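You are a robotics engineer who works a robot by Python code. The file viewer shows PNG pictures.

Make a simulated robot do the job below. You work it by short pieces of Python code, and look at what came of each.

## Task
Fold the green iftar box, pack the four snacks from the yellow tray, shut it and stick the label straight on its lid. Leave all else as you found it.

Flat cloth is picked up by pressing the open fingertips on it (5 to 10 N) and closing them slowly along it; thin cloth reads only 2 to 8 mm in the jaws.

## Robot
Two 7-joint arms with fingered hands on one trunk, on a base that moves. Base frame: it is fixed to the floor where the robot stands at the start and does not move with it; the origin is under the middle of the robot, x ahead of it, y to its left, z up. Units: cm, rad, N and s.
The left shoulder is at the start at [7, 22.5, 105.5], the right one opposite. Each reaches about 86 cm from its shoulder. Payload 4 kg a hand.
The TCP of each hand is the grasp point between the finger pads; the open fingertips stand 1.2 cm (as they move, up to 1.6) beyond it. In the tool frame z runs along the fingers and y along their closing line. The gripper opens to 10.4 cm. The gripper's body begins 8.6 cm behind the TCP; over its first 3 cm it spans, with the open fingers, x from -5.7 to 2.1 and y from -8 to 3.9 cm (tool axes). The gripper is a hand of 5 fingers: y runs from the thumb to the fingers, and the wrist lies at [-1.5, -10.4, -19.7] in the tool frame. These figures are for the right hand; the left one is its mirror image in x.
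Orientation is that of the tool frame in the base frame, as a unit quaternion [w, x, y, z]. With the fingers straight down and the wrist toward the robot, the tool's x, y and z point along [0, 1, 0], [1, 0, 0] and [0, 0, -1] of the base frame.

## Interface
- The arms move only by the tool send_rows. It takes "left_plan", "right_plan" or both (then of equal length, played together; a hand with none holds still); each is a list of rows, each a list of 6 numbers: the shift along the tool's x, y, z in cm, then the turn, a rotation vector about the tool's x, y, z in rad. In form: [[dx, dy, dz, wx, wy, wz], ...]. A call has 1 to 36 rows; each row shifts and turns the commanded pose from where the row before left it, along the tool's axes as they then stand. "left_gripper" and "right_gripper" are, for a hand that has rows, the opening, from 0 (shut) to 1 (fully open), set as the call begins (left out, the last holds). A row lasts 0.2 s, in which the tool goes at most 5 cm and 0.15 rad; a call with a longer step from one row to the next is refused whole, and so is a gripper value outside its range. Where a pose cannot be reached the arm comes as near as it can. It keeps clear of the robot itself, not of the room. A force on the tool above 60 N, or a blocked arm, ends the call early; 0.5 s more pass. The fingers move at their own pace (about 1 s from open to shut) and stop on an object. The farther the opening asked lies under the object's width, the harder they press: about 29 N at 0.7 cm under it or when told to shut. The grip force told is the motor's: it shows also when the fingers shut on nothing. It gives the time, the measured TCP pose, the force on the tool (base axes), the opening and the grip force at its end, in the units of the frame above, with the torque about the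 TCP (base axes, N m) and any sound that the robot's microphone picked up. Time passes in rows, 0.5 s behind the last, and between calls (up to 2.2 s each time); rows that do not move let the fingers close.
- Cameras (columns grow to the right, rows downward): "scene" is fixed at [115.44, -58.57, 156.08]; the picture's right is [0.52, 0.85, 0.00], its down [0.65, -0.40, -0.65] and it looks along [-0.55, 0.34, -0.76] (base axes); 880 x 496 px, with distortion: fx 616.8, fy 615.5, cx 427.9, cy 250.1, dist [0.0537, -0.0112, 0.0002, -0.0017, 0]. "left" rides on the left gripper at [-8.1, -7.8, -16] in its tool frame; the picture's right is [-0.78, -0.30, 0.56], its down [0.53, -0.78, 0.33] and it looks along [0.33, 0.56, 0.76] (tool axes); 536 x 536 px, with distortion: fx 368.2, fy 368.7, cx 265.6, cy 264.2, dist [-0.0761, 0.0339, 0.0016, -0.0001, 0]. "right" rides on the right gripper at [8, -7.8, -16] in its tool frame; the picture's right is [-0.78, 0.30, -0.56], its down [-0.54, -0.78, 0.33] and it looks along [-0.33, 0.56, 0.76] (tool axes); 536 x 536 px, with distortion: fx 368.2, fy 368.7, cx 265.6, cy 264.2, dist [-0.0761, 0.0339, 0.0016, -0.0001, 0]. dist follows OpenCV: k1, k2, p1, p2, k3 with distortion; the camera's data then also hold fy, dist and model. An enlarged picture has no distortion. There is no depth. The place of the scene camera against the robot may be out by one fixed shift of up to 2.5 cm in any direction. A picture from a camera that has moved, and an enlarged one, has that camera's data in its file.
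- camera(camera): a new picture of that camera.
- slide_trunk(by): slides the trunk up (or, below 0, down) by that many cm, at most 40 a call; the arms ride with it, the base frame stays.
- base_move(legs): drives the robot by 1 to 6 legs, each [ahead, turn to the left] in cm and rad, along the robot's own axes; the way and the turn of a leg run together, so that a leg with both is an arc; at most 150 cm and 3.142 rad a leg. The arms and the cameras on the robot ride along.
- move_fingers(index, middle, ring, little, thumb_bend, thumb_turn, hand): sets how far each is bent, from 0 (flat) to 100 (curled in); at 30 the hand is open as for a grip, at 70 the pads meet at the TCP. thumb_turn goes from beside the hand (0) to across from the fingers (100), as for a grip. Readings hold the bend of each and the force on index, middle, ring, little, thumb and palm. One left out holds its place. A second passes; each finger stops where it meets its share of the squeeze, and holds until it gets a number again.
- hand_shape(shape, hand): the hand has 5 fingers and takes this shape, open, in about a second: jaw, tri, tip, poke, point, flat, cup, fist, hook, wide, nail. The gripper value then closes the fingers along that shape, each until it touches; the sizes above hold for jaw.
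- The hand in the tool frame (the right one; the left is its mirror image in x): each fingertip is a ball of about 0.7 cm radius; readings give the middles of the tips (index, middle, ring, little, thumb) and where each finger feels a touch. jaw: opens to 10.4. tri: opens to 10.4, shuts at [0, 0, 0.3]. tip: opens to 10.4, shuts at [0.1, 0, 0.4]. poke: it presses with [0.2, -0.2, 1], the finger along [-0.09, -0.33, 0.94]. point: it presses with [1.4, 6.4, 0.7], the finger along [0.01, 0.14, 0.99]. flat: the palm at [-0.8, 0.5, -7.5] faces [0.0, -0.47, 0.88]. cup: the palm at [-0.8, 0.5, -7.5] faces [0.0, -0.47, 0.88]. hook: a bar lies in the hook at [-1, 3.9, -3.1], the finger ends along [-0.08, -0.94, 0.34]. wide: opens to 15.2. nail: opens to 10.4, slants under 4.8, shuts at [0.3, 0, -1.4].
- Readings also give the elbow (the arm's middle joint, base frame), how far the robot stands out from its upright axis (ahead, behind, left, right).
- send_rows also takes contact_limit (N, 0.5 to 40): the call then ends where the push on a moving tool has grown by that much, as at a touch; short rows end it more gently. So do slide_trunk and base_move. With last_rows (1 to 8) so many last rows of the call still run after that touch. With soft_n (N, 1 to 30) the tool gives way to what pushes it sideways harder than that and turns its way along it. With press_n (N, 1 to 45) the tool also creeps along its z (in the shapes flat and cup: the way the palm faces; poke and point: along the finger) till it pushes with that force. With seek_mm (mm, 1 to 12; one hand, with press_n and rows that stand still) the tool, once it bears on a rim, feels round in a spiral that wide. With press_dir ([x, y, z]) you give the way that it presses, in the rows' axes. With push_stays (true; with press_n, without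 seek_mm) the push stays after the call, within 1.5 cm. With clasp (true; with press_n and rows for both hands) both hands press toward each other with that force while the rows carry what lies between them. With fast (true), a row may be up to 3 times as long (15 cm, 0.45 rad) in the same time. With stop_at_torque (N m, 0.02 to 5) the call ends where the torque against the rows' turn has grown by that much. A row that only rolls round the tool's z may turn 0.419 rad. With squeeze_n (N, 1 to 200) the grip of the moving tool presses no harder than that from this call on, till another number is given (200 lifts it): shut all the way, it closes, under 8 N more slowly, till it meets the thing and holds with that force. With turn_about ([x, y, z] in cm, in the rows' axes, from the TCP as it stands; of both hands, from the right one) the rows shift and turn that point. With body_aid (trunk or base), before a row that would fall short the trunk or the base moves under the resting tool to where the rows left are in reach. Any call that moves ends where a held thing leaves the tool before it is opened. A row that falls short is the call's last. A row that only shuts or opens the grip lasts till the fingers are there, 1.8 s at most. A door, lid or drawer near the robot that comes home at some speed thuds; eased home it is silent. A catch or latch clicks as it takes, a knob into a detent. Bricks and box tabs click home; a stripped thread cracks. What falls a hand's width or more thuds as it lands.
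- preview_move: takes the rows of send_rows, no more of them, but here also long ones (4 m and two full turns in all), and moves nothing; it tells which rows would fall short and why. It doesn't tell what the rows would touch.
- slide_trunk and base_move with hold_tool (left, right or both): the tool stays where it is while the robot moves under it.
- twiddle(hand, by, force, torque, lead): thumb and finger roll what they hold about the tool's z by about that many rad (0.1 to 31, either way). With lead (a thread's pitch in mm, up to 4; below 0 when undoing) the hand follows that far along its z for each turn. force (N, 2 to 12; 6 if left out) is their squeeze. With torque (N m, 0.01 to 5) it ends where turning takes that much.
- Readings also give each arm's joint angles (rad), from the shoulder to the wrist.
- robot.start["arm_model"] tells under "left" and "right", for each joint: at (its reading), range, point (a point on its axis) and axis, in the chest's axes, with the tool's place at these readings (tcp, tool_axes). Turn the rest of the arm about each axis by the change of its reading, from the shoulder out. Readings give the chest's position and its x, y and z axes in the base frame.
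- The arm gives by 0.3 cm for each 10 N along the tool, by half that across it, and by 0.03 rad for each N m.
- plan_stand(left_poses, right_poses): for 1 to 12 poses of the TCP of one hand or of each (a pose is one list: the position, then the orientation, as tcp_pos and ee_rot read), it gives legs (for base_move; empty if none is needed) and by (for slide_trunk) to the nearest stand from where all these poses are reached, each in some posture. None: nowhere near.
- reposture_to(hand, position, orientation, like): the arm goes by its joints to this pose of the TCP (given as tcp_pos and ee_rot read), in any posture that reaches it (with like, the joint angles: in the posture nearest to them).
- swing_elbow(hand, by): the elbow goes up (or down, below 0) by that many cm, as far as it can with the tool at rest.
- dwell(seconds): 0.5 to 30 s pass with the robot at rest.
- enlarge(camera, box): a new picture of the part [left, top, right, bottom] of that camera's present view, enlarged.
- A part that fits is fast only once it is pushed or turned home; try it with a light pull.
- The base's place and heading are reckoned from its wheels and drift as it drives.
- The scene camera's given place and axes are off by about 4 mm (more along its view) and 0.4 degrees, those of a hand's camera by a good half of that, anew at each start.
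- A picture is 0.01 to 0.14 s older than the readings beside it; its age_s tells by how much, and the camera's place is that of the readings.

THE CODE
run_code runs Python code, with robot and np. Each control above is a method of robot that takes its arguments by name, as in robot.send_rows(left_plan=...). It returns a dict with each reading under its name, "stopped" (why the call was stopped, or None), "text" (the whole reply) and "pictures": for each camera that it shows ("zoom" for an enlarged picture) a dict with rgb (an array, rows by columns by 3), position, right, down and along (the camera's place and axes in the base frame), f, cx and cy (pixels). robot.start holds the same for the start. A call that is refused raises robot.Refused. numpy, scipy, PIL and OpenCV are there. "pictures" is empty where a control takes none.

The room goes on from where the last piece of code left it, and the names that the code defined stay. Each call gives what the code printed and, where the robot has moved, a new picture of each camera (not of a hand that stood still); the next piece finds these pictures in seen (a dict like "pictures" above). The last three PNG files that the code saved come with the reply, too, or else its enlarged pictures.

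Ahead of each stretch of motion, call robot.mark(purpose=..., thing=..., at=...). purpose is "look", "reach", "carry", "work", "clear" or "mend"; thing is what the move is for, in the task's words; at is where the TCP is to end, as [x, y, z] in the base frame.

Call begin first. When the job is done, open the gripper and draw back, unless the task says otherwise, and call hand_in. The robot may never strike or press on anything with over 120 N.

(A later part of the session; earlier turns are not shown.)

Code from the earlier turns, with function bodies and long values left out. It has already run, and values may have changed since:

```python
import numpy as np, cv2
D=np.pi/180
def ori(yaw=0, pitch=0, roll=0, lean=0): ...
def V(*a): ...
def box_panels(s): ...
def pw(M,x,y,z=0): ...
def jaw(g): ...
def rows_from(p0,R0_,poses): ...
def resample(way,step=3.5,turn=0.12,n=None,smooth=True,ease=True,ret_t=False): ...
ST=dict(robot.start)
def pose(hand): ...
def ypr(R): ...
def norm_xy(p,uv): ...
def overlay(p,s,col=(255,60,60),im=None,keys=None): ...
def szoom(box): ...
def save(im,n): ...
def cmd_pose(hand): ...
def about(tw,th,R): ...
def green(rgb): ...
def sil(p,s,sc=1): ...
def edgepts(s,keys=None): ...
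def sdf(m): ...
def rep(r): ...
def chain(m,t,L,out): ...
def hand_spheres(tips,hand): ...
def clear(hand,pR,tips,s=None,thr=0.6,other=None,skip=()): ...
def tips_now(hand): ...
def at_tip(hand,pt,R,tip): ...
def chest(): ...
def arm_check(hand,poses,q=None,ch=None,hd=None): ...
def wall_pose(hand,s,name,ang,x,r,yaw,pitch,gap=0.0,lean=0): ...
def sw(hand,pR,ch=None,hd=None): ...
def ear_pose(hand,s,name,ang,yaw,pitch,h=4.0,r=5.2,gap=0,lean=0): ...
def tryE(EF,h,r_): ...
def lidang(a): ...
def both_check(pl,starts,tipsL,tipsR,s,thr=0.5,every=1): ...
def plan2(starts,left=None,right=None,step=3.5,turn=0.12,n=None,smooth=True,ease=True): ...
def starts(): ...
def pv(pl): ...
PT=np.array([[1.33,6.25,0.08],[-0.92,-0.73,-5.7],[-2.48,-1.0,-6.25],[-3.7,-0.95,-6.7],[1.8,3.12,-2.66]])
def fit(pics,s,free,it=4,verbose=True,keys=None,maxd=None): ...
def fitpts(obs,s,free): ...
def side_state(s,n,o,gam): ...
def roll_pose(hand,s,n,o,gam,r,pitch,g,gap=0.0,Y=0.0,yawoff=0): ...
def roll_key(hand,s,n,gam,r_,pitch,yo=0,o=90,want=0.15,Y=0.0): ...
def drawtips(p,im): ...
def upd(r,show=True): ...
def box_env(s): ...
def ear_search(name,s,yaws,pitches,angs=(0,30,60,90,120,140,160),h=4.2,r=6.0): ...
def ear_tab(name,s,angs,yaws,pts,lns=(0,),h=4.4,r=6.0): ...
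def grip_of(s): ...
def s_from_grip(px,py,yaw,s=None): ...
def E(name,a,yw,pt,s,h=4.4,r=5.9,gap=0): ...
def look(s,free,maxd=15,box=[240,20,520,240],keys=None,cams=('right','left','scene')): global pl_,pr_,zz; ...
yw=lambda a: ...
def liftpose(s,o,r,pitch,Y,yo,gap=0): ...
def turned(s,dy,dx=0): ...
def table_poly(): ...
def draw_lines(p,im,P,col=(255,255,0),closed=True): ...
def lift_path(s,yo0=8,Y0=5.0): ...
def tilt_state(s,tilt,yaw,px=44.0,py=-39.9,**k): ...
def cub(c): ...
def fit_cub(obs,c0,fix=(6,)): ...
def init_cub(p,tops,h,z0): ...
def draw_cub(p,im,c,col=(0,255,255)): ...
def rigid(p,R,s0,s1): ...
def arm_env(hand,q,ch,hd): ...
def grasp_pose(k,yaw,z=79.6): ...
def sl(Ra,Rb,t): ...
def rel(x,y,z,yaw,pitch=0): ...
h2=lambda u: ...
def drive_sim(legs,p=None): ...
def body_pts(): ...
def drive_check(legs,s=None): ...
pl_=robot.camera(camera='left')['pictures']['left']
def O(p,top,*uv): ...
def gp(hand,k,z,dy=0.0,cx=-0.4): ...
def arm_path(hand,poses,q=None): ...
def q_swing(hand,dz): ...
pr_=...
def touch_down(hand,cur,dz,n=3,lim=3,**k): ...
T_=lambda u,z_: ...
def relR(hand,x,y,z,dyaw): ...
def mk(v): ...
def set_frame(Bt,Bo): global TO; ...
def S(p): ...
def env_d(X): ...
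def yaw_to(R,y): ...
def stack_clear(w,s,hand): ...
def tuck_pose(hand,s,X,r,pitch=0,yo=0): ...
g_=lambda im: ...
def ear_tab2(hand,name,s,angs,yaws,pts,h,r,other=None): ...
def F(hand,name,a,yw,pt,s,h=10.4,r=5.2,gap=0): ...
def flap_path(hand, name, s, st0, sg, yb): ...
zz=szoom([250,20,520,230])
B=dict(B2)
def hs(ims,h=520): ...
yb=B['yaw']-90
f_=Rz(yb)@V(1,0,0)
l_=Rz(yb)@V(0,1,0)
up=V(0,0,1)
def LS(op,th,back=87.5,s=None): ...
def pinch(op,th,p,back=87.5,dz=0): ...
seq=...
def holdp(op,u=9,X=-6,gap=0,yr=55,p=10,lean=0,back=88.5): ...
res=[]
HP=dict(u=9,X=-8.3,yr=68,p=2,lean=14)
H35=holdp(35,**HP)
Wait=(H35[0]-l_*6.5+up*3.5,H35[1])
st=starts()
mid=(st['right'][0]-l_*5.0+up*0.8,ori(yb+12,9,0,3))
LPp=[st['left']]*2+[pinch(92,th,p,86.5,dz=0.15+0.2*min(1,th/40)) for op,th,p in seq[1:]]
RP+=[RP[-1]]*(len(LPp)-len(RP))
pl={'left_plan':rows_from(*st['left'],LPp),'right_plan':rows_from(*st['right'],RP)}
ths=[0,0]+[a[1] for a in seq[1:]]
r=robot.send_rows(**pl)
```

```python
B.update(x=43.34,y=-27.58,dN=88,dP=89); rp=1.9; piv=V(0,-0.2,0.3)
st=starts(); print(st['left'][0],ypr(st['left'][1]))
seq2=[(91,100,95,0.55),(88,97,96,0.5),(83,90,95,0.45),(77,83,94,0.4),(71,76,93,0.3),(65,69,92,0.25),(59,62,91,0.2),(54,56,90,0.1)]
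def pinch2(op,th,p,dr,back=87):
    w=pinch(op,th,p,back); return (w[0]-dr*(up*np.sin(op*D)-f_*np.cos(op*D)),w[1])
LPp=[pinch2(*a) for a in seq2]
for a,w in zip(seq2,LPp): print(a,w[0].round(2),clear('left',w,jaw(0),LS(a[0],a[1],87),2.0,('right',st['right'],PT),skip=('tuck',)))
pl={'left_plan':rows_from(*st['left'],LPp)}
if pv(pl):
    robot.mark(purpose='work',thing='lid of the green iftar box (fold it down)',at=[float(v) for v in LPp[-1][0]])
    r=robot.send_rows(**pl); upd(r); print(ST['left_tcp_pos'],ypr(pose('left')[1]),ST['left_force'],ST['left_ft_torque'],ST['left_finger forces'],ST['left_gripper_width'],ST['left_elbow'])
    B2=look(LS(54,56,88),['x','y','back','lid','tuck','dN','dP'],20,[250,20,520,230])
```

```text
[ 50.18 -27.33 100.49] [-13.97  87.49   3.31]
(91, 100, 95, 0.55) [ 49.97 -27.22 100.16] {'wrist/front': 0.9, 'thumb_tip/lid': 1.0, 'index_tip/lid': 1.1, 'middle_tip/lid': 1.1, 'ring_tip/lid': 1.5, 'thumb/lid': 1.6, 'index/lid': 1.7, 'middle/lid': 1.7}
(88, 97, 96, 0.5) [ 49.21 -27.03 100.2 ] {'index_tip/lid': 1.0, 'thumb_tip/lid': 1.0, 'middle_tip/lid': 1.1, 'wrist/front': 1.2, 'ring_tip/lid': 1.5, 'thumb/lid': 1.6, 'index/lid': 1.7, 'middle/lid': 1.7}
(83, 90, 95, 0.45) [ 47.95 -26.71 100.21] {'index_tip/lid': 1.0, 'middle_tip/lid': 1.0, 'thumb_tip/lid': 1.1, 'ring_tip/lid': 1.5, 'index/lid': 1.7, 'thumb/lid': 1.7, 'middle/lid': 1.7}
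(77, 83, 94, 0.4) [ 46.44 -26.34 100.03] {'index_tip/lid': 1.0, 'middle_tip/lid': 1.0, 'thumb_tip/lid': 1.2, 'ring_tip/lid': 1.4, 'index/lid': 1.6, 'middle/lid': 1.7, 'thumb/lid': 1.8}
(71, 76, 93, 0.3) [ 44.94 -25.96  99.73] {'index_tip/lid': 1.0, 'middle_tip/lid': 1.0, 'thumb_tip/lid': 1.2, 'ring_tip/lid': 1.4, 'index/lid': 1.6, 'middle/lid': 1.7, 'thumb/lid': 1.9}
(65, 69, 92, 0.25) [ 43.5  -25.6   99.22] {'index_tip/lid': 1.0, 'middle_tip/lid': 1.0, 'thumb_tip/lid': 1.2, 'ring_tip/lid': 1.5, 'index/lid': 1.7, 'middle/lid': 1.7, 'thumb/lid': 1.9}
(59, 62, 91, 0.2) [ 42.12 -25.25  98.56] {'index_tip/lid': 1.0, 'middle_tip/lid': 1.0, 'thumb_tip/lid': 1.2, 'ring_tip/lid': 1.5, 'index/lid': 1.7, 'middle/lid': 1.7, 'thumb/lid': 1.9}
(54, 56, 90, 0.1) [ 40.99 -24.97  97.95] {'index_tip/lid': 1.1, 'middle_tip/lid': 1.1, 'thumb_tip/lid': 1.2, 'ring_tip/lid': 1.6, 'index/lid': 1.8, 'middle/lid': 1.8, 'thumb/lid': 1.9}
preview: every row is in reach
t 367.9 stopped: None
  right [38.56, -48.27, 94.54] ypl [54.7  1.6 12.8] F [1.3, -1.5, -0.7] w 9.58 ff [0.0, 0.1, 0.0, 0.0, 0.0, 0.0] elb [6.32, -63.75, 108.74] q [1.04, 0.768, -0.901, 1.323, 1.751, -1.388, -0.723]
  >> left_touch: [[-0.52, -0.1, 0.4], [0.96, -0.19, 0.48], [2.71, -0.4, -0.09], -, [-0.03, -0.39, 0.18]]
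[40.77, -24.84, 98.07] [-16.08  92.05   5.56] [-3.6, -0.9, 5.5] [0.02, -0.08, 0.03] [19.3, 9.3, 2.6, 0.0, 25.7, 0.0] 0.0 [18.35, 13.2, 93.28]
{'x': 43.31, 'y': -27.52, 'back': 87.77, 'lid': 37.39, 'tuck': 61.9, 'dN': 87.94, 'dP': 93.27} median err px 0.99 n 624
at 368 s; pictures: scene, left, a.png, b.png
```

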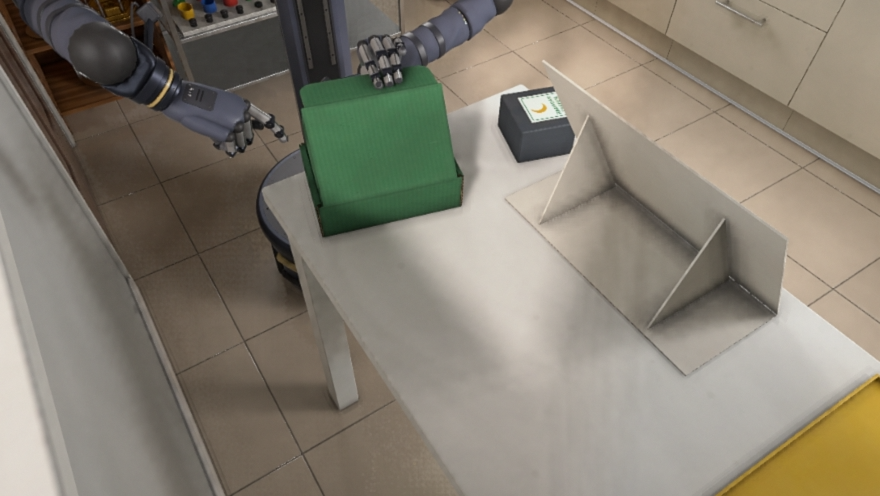

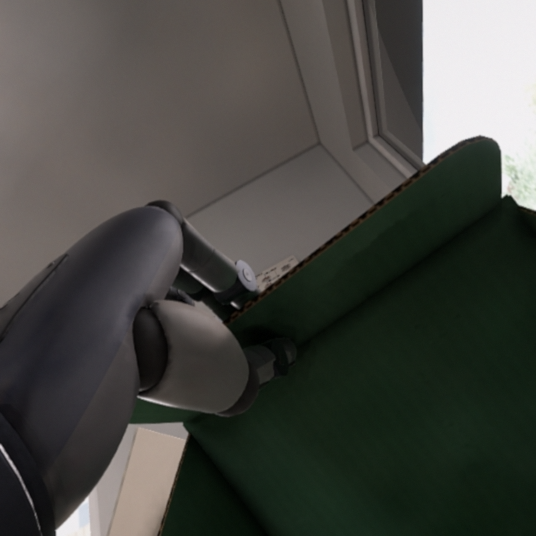

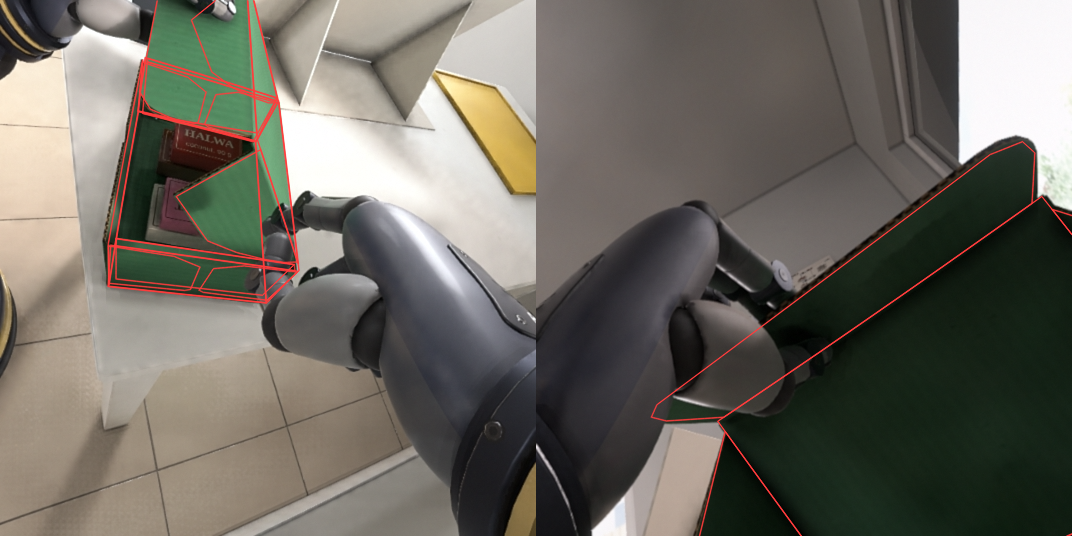

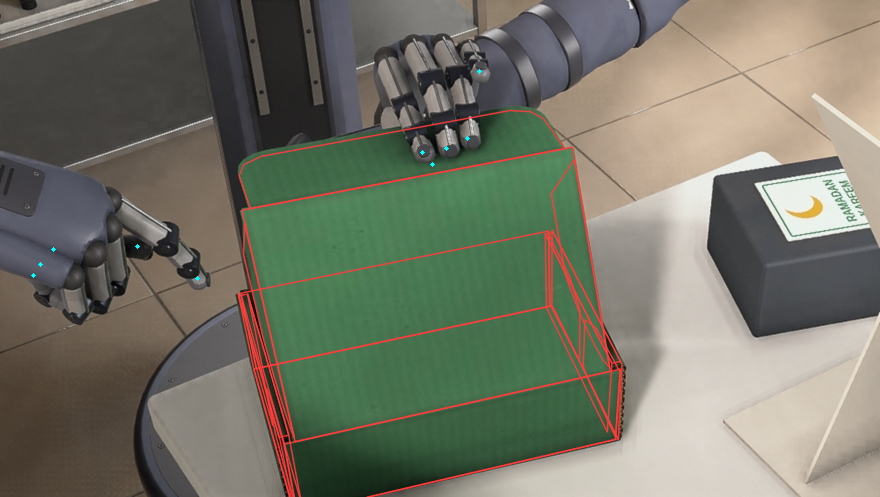

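```python
z1=szoom([292,130,352,230]); z2=szoom([415,110,485,200])
z3=robot.enlarge(camera='right',box=[150,170,310,310])['pictures']['zoom']
z4=robot.enlarge(camera='left',box=[130,400,300,536])['pictures']['zoom']
save(hs([z1['rgb'],z2['rgb']]),'a'); save(hs([z3['rgb'],np.uint8(np.clip(z4['rgb']*1.0,0,255)**0.6*255**0.4)]),'b')
print(cmd_pose('left')[0])
```

```text
[ 41.06 -24.68  97.79]
at 368 s; pictures: scene, a.png, b.png
```

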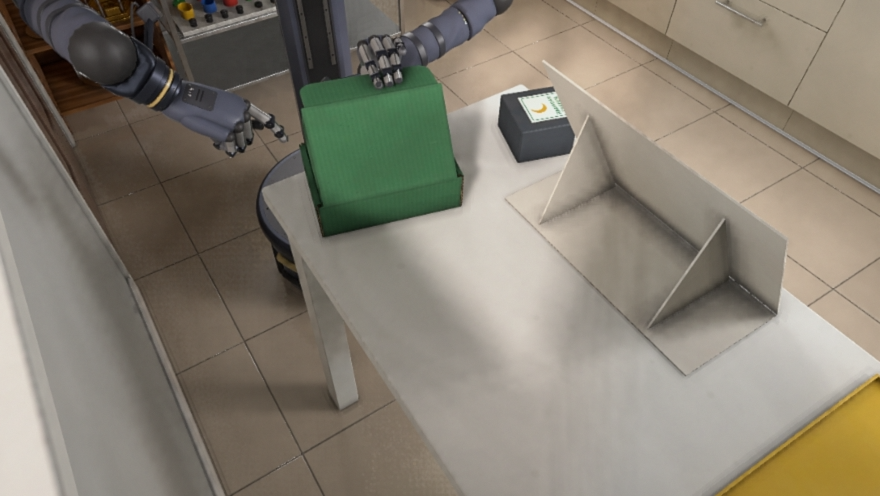

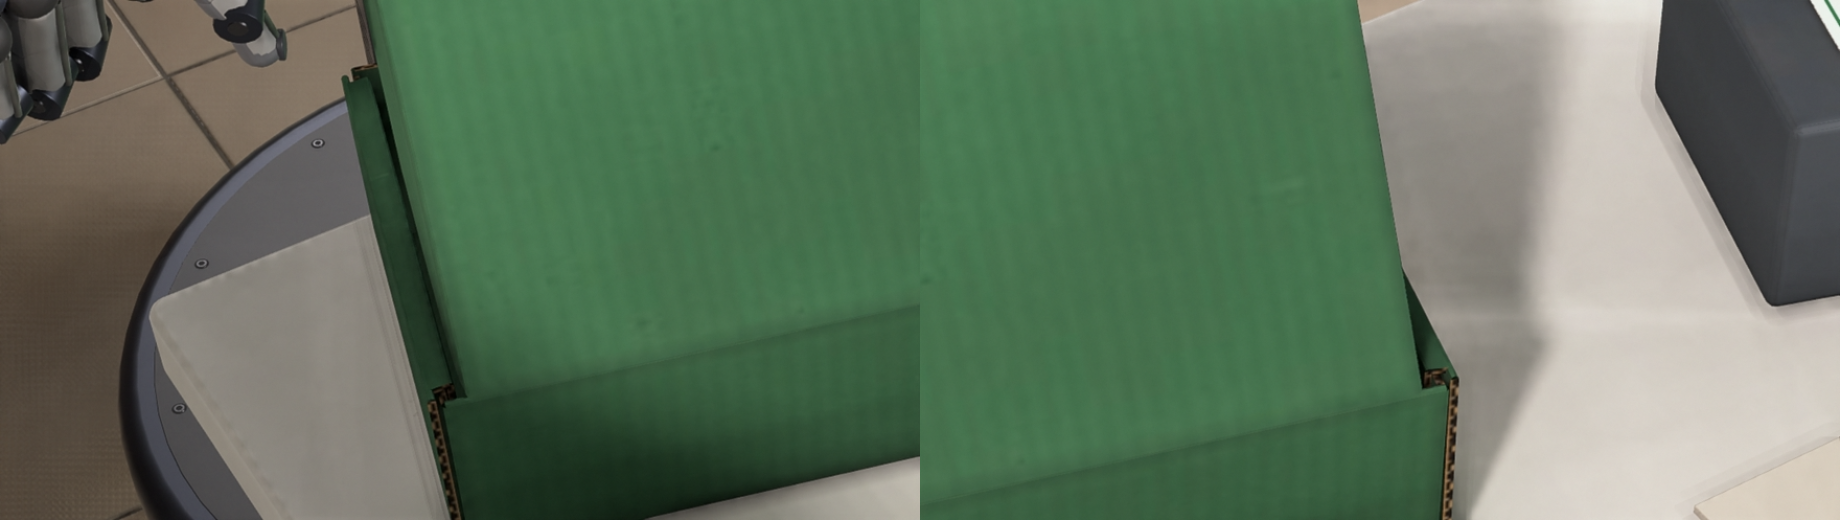

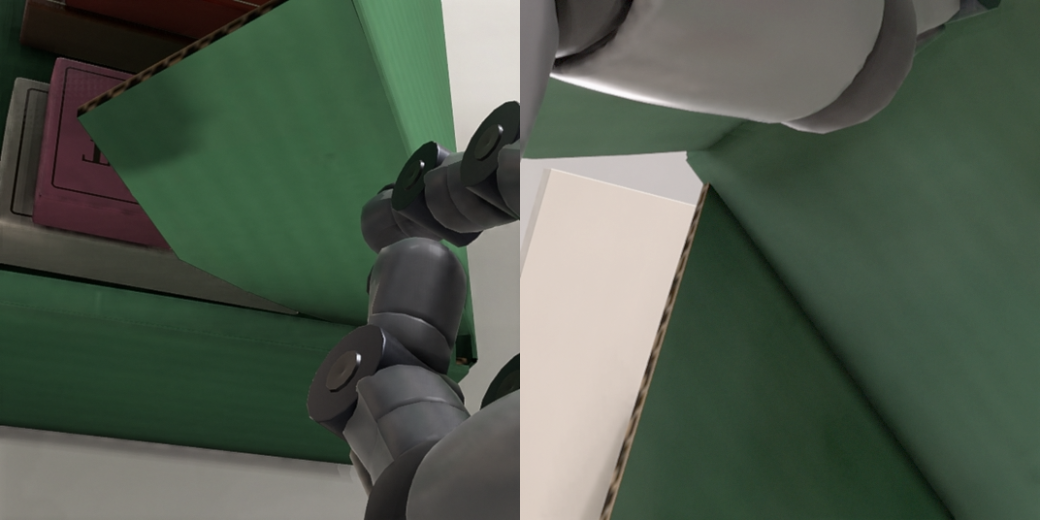

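```python
B.update(x=43.32,y=-27.55,dN=89,dP=90)
st=starts()
seq3=[(50,53,90,-0.05),(46,50,90,-0.15),(42,47,90,-0.2),(38,44,89,-0.2),(35,42,89,-0.2)]
LPp=[pinch2(*a,back=87.5) for a in seq3]+[pinch2(*seq3[-1],back=87.5)]
H35=holdp(35,gap=0.25,back=87.5,**HP)
RP=[st['right']]+resample([st['right'],(H35[0]+up*2.6-l_*1.8,H35[1]),H35],n=5)
for a,w,wr in zip(seq3+seq3[-1:],LPp,RP): print(a,w[0].round(2),clear('left',w,jaw(0),LS(a[0],a[1],87.5),0.9,('right',wr,PT),skip=('tuck',)),clear('right',wr,PT,LS(a[0],a[1],87.5),1.2))
pl={'left_plan':rows_from(*st['left'],LPp),'right_plan':rows_from(*st['right'],RP)}
if pv(pl):
    robot.mark(purpose='work',thing='lid of the green iftar box (fold it down, dust flaps inside)',at=[float(v) for v in LPp[-1][0]])
    r=robot.send_rows(**pl); upd(r); print(ST['left_tcp_pos'],ypr(pose('left')[1]),ST['left_force'],ST['left_ft_torque'],ST['left_finger forces'],ST['left_gripper_width'],ST['left_elbow'])
    B2=look(LS(35,44,88),['x','y','back','lid','tuck'],20,[250,20,520,230])
```

```text
(50, 53, 90, -0.05) [ 40.   -24.69  97.37] {} {}
(46, 50, 90, -0.15) [ 39.16 -24.48  96.69] {} {}
(42, 47, 90, -0.2) [ 38.4  -24.29  95.91] {} {}
(38, 44, 89, -0.2) [ 37.72 -24.12  95.05] {} {}
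(35, 42, 89, -0.2) [ 37.26 -24.    94.36] {} {'index_tip/lid': 1.1}
(35, 42, 89, -0.2) [ 37.26 -24.    94.36] {} {'index_tip/lid': 0.3, 'index/lid': 0.9}
preview: every row is in reach
t 370.3 stopped: None
  right [40.14, -41.71, 91.41] ypl [54.3  2.5 14. ] F [-0.2, -0.4, -0.4] w 9.58 ff [0.1, 0.0, 0.1, 0.1, 0.1, 0.0] elb [8.44, -61.41, 107.17] q [1.012, 0.661, -0.956, 1.337, 1.691, -1.276, -0.637]
  >> left_touch: [[-0.6, -0.18, 0.41], [1.03, -0.35, 0.32], [2.56, -0.38, -0.05], -, [0.09, -0.53, 0.24]]
[37.17, -23.99, 94.48] [-14.91  91.03   3.6 ] [-0.8, 1.7, 2.5] [-0.02, -0.06, 0.02] [19.3, 6.6, 2.7, 0.1, 25.8, 0.0] 0.0 [15.79, 12.8, 91.66]
{'x': 43.32, 'y': -27.54, 'back': 87.19, 'lid': 57.73, 'tuck': 44.37} median err px 0.93 n 586
at 370 s; pictures: scene, right, left, a.png, b.png
```

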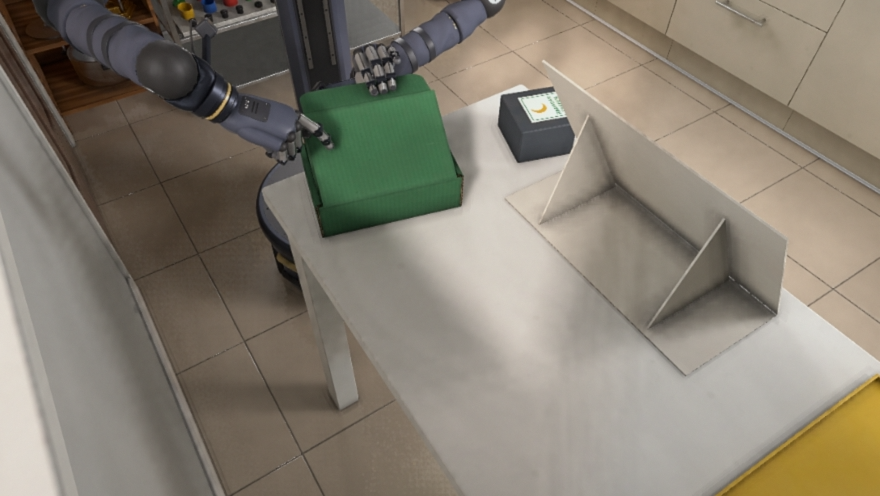

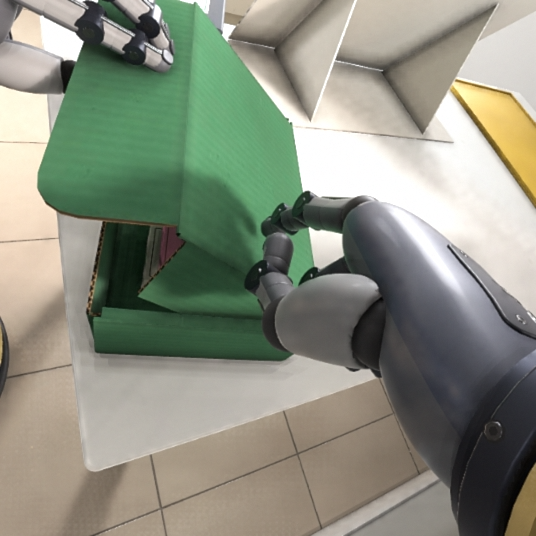

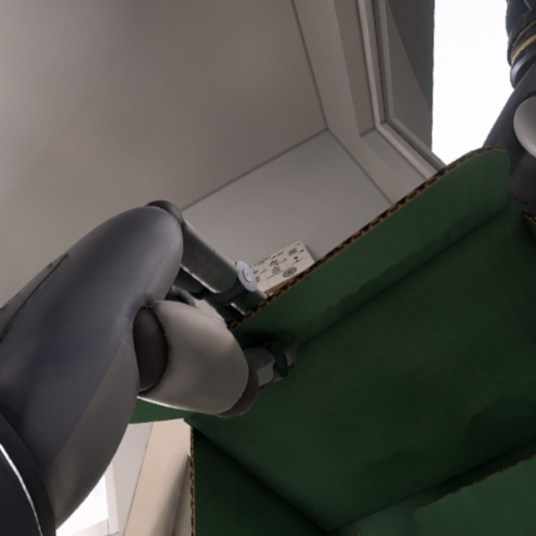

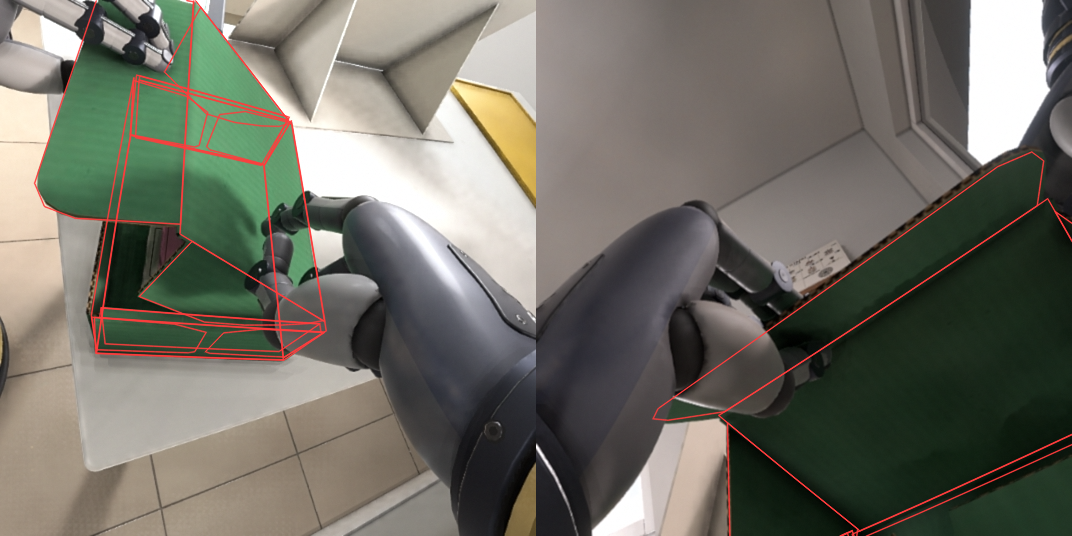

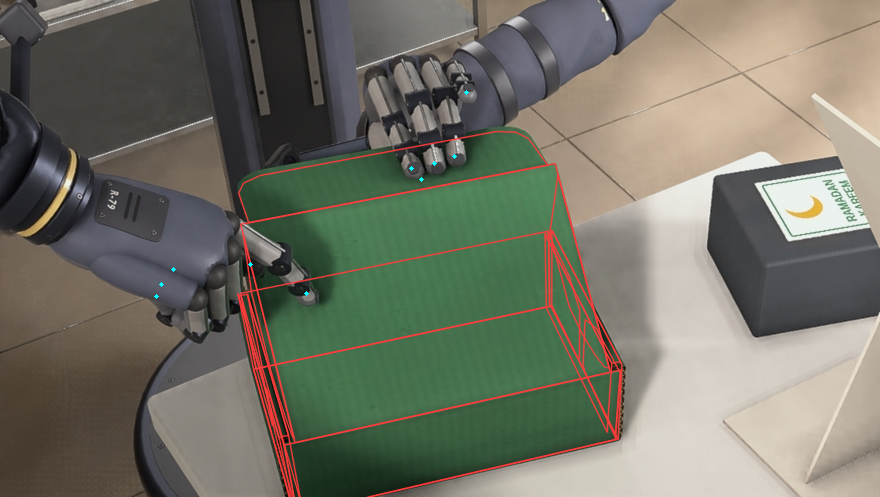

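```python
g=0.6; JT=jaw(g); tipc=(JT[0]+JT[1])/2
def push(op,th,r,p,gap=0,X=2.0,back=87.3):
    M=box_panels(LS(op,th,back))['tuck'][0]; return at_tip('left',pw(M,-X,r,-(0.85+gap)),ori(yb,p),tipc)
st=starts()
seq4=[(35,44,5.5,62,0.5),(35,52,5.45,61,0),(34.5,62,5.4,60,0),(34,72,5.3,58,0.05),(33,82,5.2,56,0.1),(32,91,5.1,54,0.15),(31,99,5.0,53,0.2),(30,106,4.9,52,0.2)]
W=[push(*a) for a in seq4]
mid=(st['left'][0]-f_*3.0+V(0,0,-0.9),ori(yb,77))
LPp=[st['left']]*2+resample([st['left'],mid,W[0]],n=5)+W[1:]
ops=[35]*7+[a[0] for a in seq4[1:]]; ths=[44]*7+[a[1] for a in seq4[1:]]
RP=[holdp(o,gap=0.0,back=87.3,**HP) for o in ops]
for i,(w,wr) in enumerate(zip(LPp,RP)):
    print(i,ops[i],ths[i],w[0].round(1),sw('left',w),clear('left',w,JT,LS(ops[i],ths[i],87.3),1.0,('right',wr,PT)),clear('right',wr,PT,LS(ops[i],ths[i],87.3),0.5))
pl={'left_plan':rows_from(*st['left'],LPp),'right_plan':rows_from(*st['right'],RP)}
print(np.linalg.norm(np.array(pl['left_plan'])[:,3:],axis=1).round(2),np.linalg.norm(np.array(pl['left_plan'])[:,:3],axis=1).round(1))
pv(pl); print(arm_path('left',LPp[2::3])[0])
```

```text
0 35 44 [ 37.3 -24.   94.3] 46.7 {} {'index_tip/lid': 0.0}
1 35 44 [ 37.3 -24.   94.3] 46.7 {} {'index_tip/lid': 0.0}
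2 35 44 [ 36.5 -23.8  94.2] 45.3 {} {'index_tip/lid': 0.0}
3 35 44 [ 34.9 -23.4  93.7] 42.9 {} {'index_tip/lid': 0.0}
4 35 44 [ 33.6 -23.1  93. ] 40.6 {} {'index_tip/lid': 0.0}
5 35 44 [ 32.5 -23.   92.1] 38.7 {} {'index_tip/lid': 0.0}
6 35 44 [ 32.  -22.9  91.6] 37.9 {'index_tip/tuck': 0.5, 'middle_tip/tuck': 0.5, 'ring_tip/tuck': 0.8} {'index_tip/lid': 0.0}
7 35 52 [ 32.1 -22.9  90.4] 38.5 {'index_tip/tuck': 0.0, 'middle_tip/tuck': 0.0, 'ring_tip/tuck': 0.4, 'index/tuck': 0.7, 'middle/tuck': 0.8} {'index_tip/lid': 0.0}
8 34.5 62 [ 32.2 -23.   89.3] 39.1 {'index_tip/tuck': 0.0, 'middle_tip/tuck': 0.0, 'ring_tip/tuck': 0.4, 'index/tuck': 0.7, 'middle/tuck': 0.8} {'index_tip/lid': 0.0}
9 34 72 [ 32.5 -23.   88.5] 39.3 {'index_tip/tuck': 0.1, 'middle_tip/tuck': 0.1, 'ring_tip/tuck': 0.5, 'index/tuck': 0.8, 'middle/tuck': 0.8} {'index_tip/lid': 0.0}
10 33 82 [ 32.8 -23.1  87.6] 39.5 {'index_tip/tuck': 0.1, 'middle_tip/tuck': 0.1, 'ring_tip/tuck': 0.5, 'middle/tuck': 0.7, 'index/tuck': 0.8} {'index_tip/lid': 0.0}
11 32 91 [ 33.2 -23.2  86.9] 39.7 {'index_tip/tuck': 0.2, 'middle_tip/tuck': 0.2, 'ring_tip/tuck': 0.5, 'middle/tuck': 0.6, 'index/tuck': 0.8} {'index_tip/lid': 0.0}
12 31 99 [ 33.7 -23.3  86.3] 40.1 {'middle_tip/tuck': 0.2, 'index_tip/tuck': 0.3, 'ring_tip/tuck': 0.6, 'middle/tuck': 0.6, 'index/tuck': 0.7, 'ring/tuck': 0.9} {'index_tip/lid': 0.0}
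13 30 106 [ 34.1 -23.4  85.9] 40.3 {'middle_tip/tuck': 0.2, 'index_tip/tuck': 0.3, 'ring_tip/tuck': 0.5, 'middle/tuck': 0.5, 'index/tuck': 0.7, 'ring/tuck': 0.8} {'index_tip/lid': 0.0}
[0.   0.   0.06 0.12 0.12 0.12 0.06 0.02 0.02 0.03 0.03 0.03 0.02 0.02] [0.  0.  0.9 1.7 1.5 1.5 0.7 1.2 1.  0.9 1.  0.8 0.7 0.6]
preview: every row is in reach
[(np.float64(0.0), 34.6, 140.8, 85.0, array([15., 14., 91.])), (np.float64(0.0), 38.5, 145.9, 90.0, array([12., 15., 90.])), (np.float64(0.0), 39.0, 146.6, 90.0, array([11., 15., 90.])), (np.float64(0.0), 38.6, 145.8, 90.0, array([12., 15., 90.]))]
at 370 s; pictures: scene
```

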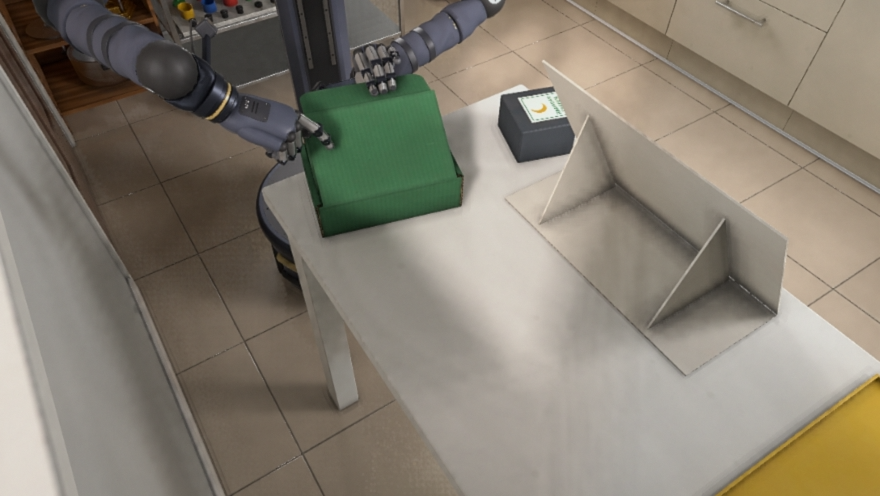

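```python
pl1={k:v[:7] for k,v in pl.items()}
robot.mark(purpose='reach',thing='front flap of the lid of the green iftar box (fingertips onto its outside)',at=[float(v) for v in LPp[6][0]])
r=robot.send_rows(**pl1,left_gripper=g); upd(r); print(ST['left_tcp_pos'],ypr(pose('left')[1]),ST['left_force'],ST['left_finger forces'],ST['left_gripper_width'],ST['left_fingertips'],ST['left_elbow'])
B2=look(LS(35,44,87.3),['x','y','back','lid','tuck'],20,[250,20,520,230])
```

```text
t 372.2 stopped: None
  right [40.19, -41.85, 90.9] ypl [54.5  2.5 13.6] F [0.0, -0.3, 1.2] w 0.0 ff [0.7, 0.0, 0.0, 0.1, 0.1, 0.0] elb [8.42, -61.24, 106.97] q [1.004, 0.663, -0.958, 1.344, 1.688, -1.271, -0.649]
  >> left_touch: [[-0.57, 3.27, 0.75], -, -, -, -] | right_touch: [[1.62, 6.12, 0.52], -, -, -, -]
[32.02, -22.89, 91.62] [-14.68  63.14  -0.14] [-0.4, -0.6, 0.4] [0.3, 0.3, 0.0, 0.0, 0.0, 0.1] 6.46 [[-0.6, 3.88, 0.34], [1.09, 3.99, 0.35], [2.67, 3.94, -0.03], [4.31, 5.62, -1.87], [0.14, -3.97, 0.32]] [10.92, 15.18, 90.48]
{'x': 43.38, 'y': -27.54, 'back': 86.54, 'lid': 56.0, 'tuck': 44.1} median err px 0.95 n 736
at 372 s; pictures: scene, right, left, a.png, b.png
```

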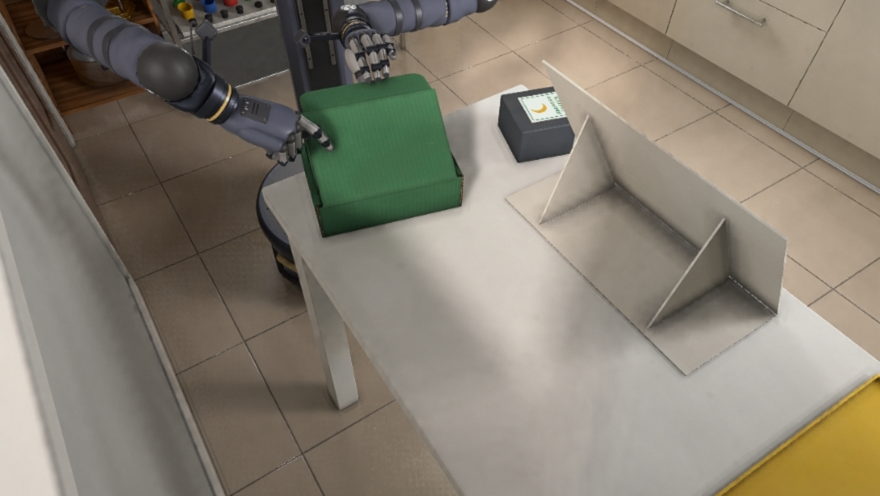

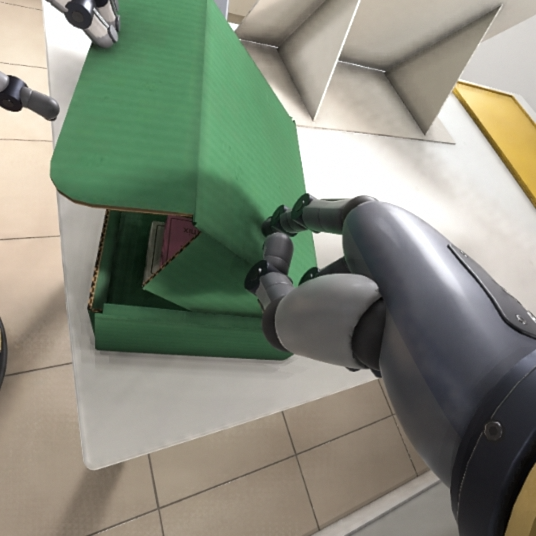

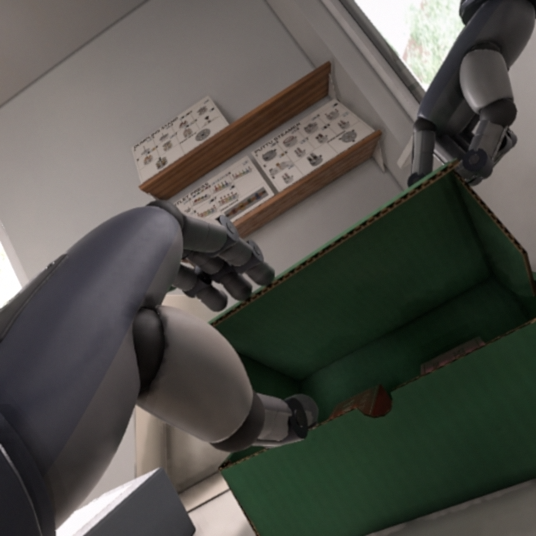

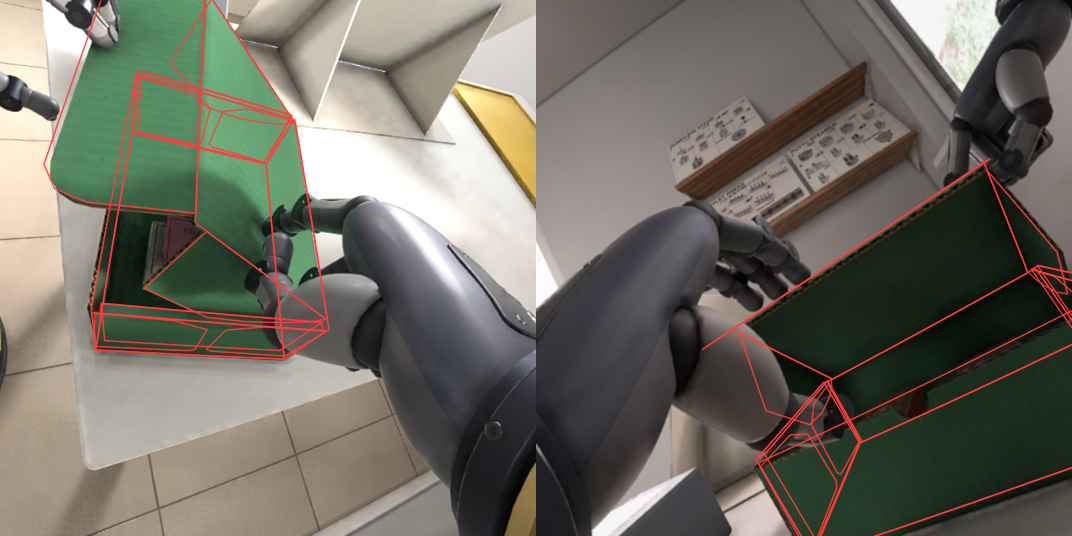

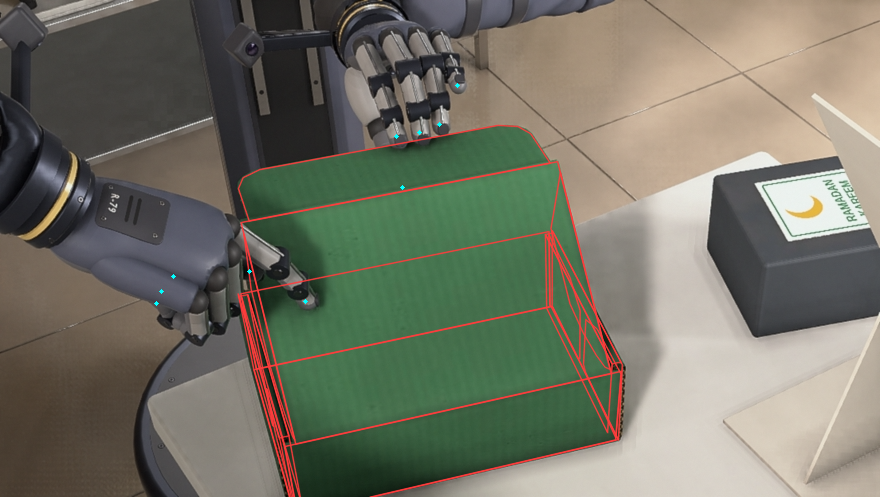

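```python
t=fit([pr_,pl_],B2,['front'],maxd=20)
B.update(x=43.35,y=-27.54)
JT=jaw(g); tipc=V(-0.25,3.93,0.35)
st=starts()
seq4=[(35.5,48,5.4,62,-0.05),(35,58,5.2,60,-0.05),(34.5,69,5.05,59,0),(34,80,4.95,57,0.05),(33,90,4.85,55,0.1),(32,99,4.75,53,0.1),(31,106,4.7,52,0.1)]
LPp=[push(*a,back=86.6) for a in seq4]
RP=[holdp(a[0],gap=-0.3,back=86.6,**HP) for a in seq4]
pl={'left_plan':rows_from(*st['left'],LPp),'right_plan':rows_from(*st['right'],RP)}
print(np.array(pl['left_plan']).round(2))
if pv(pl):
    robot.mark(purpose='work',thing='front flap of the lid of the green iftar box (curl it under)',at=[float(v) for v in LPp[-1][0]])
    r=robot.send_rows(**pl); upd(r); print(ST['left_tcp_pos'],ypr(pose('left')[1]),ST['left_force'],ST['left_finger forces'],ST['left_gripper_width'],ST['left_fingertips'],ST['left_elbow'])
    B2=look(LS(31,104,86.6),['x','y','back','lid','tuck','front'],25,[250,20,520,230])
```

```text
{'front': 88.3} median err px 0.9 n 463
[[ 0.06 -0.51  0.58  0.01 -0.02  0.01]
 [ 0.   -0.76  0.58  0.03 -0.   -0.  ]
 [-0.   -0.65  0.75  0.02  0.   -0.  ]
 [ 0.   -0.5   0.73  0.03  0.    0.  ]
 [-0.   -0.42  0.74  0.03 -0.    0.  ]
 [ 0.   -0.22  0.71  0.03  0.    0.  ]
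 [ 0.   -0.14  0.61  0.02  0.   -0.  ]]
preview: every row is in reach
t 374.1 stopped: None
  right [39.64, -41.6, 90.09] ypl [54.7  3.1 13.4] F [-0.5, 0.3, -0.1] w 0.0 ff [0.3, 0.0, 0.0, 0.0, 0.1, 0.0] elb [7.72, -61.31, 106.34] q [0.976, 0.672, -0.953, 1.36, 1.688, -1.248, -0.66]
  >> left_touch: [[-0.98, 4.08, 1.15], [0.71, 3.65, 1.2], -, -, -]
[34.43, -23.62, 86.31] [-15.55  52.88  -0.07] [-0.9, 0.3, 1.9] [0.7, 1.5, 0.1, 0.0, 0.2, 0.0] 6.39 [[-0.66, 3.78, 0.38], [1.05, 3.78, 0.39], [2.67, 3.94, -0.03], [4.24, 4.01, -1.13], [0.08, -3.9, 0.28]] [11.37, 14.77, 90.33]
{'x': 45.08, 'y': -28.64, 'back': 82.92, 'lid': 69.88, 'tuck': 75.35, 'front': 82.31} median err px 2.28 n 715
at 374 s; pictures: scene, right, left, a.png, b.png
```

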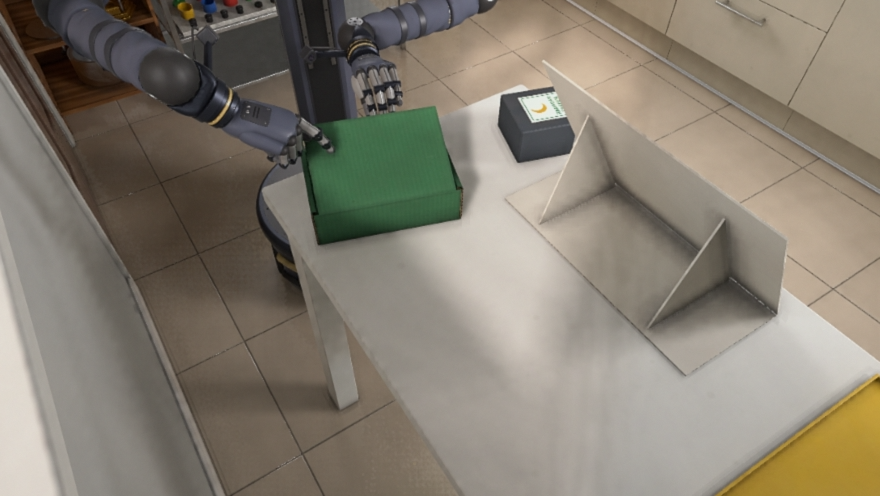

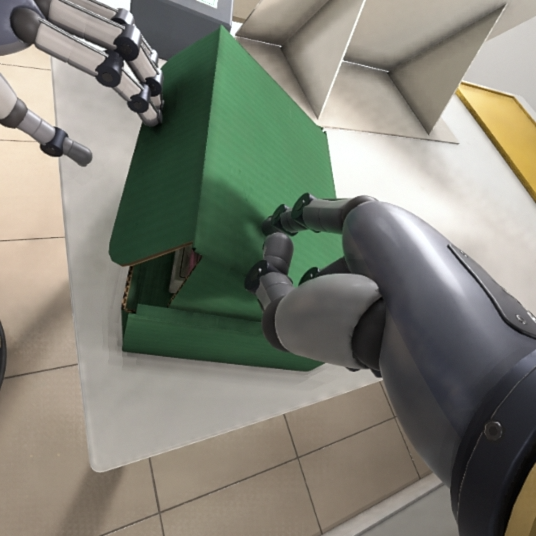

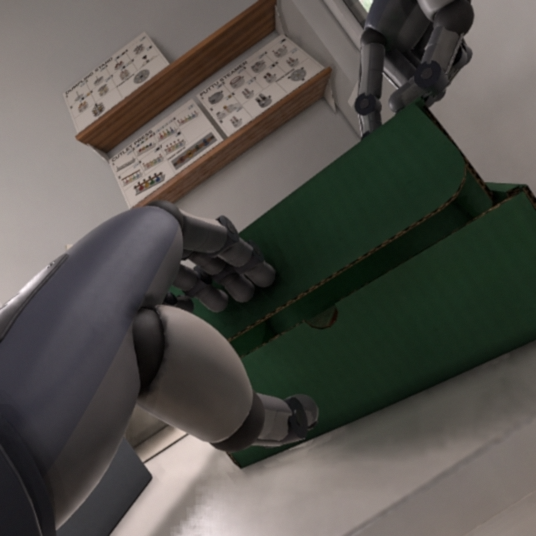

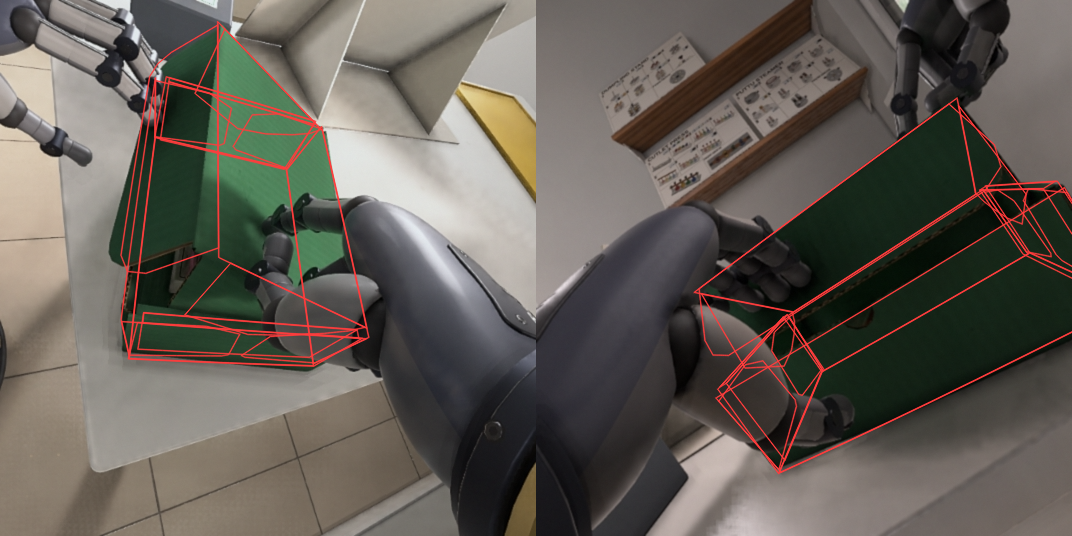

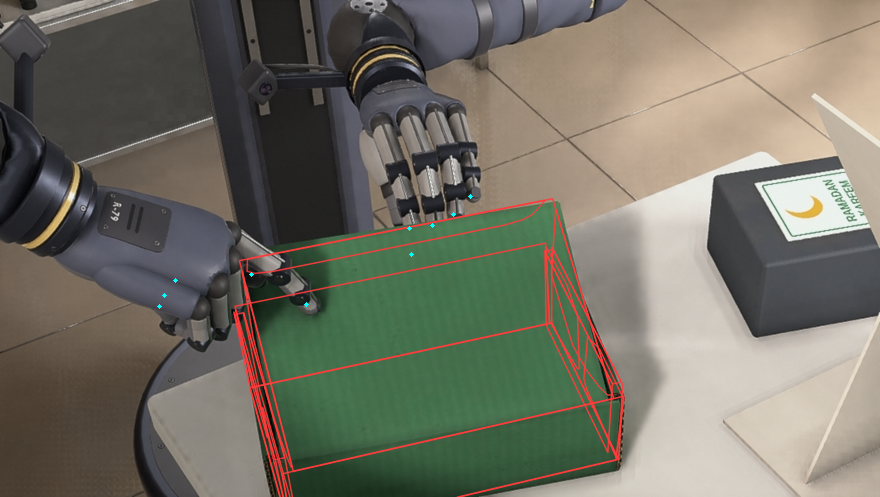

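```python
t=dict(B,x=44.9,y=-28.3,yaw=73,back=86.5,lid=66,tuck=82,front=88)
t=fit([pr_,pl_,zz],t,['x','y','yaw','lid','tuck'],maxd=25)
t=fit([pr_,pl_,zz],t,['x','y','yaw','back','lid','tuck','front'],maxd=10)
B2=t; print('open',180-t['back']-t['lid'])
save(np.hstack([overlay(pr_,t),overlay(pl_,t)]),'a'); save(drawtips(zz,overlay(zz,t)),'b')
z3=robot.enlarge(camera='left',box=[220,130,536,400])['pictures']['zoom']; z4=robot.enlarge(camera='right',box=[90,200,250,370])['pictures']['zoom']
gm=lambda im:np.uint8((im/255.)**0.6*255)
save(hs([overlay(z3,t,im=gm(z3['rgb']),keys=['tuck','front']),overlay(z4,t,keys=['tuck','front','oN'])],700),'c')
for h,i in(('left',1),('right',0)):
    p,R=pose(h); tp=p+R@np.array(ST[h+'_fingertips'][i])
    for k in('lid','tuck'): print(h,k,(np.linalg.inv(box_panels(t)[k][0])@np.r_[tp,1]).round(2))
```

```text
{'x': 45.17, 'y': -28.65, 'yaw': 72.28, 'lid': 66.91, 'tuck': 77.75} median err px 0.97 n 726
{'x': 45.19, 'y': -28.66, 'yaw': 72.15, 'back': 86.96, 'lid': 66.51, 'tuck': 78.13, 'front': 88.7} median err px 0.81 n 682
open 26.526856730681672
left lid [-2.66 17.32  4.57  1.  ]
left tuck [-2.66  4.86 -0.93  1.  ]
right lid [ 7.62 10.37 -0.83  1.  ]
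right tuck [ 7.62 -1.85  4.76  1.  ]
at 374 s; pictures: a.png, b.png, c.png
```

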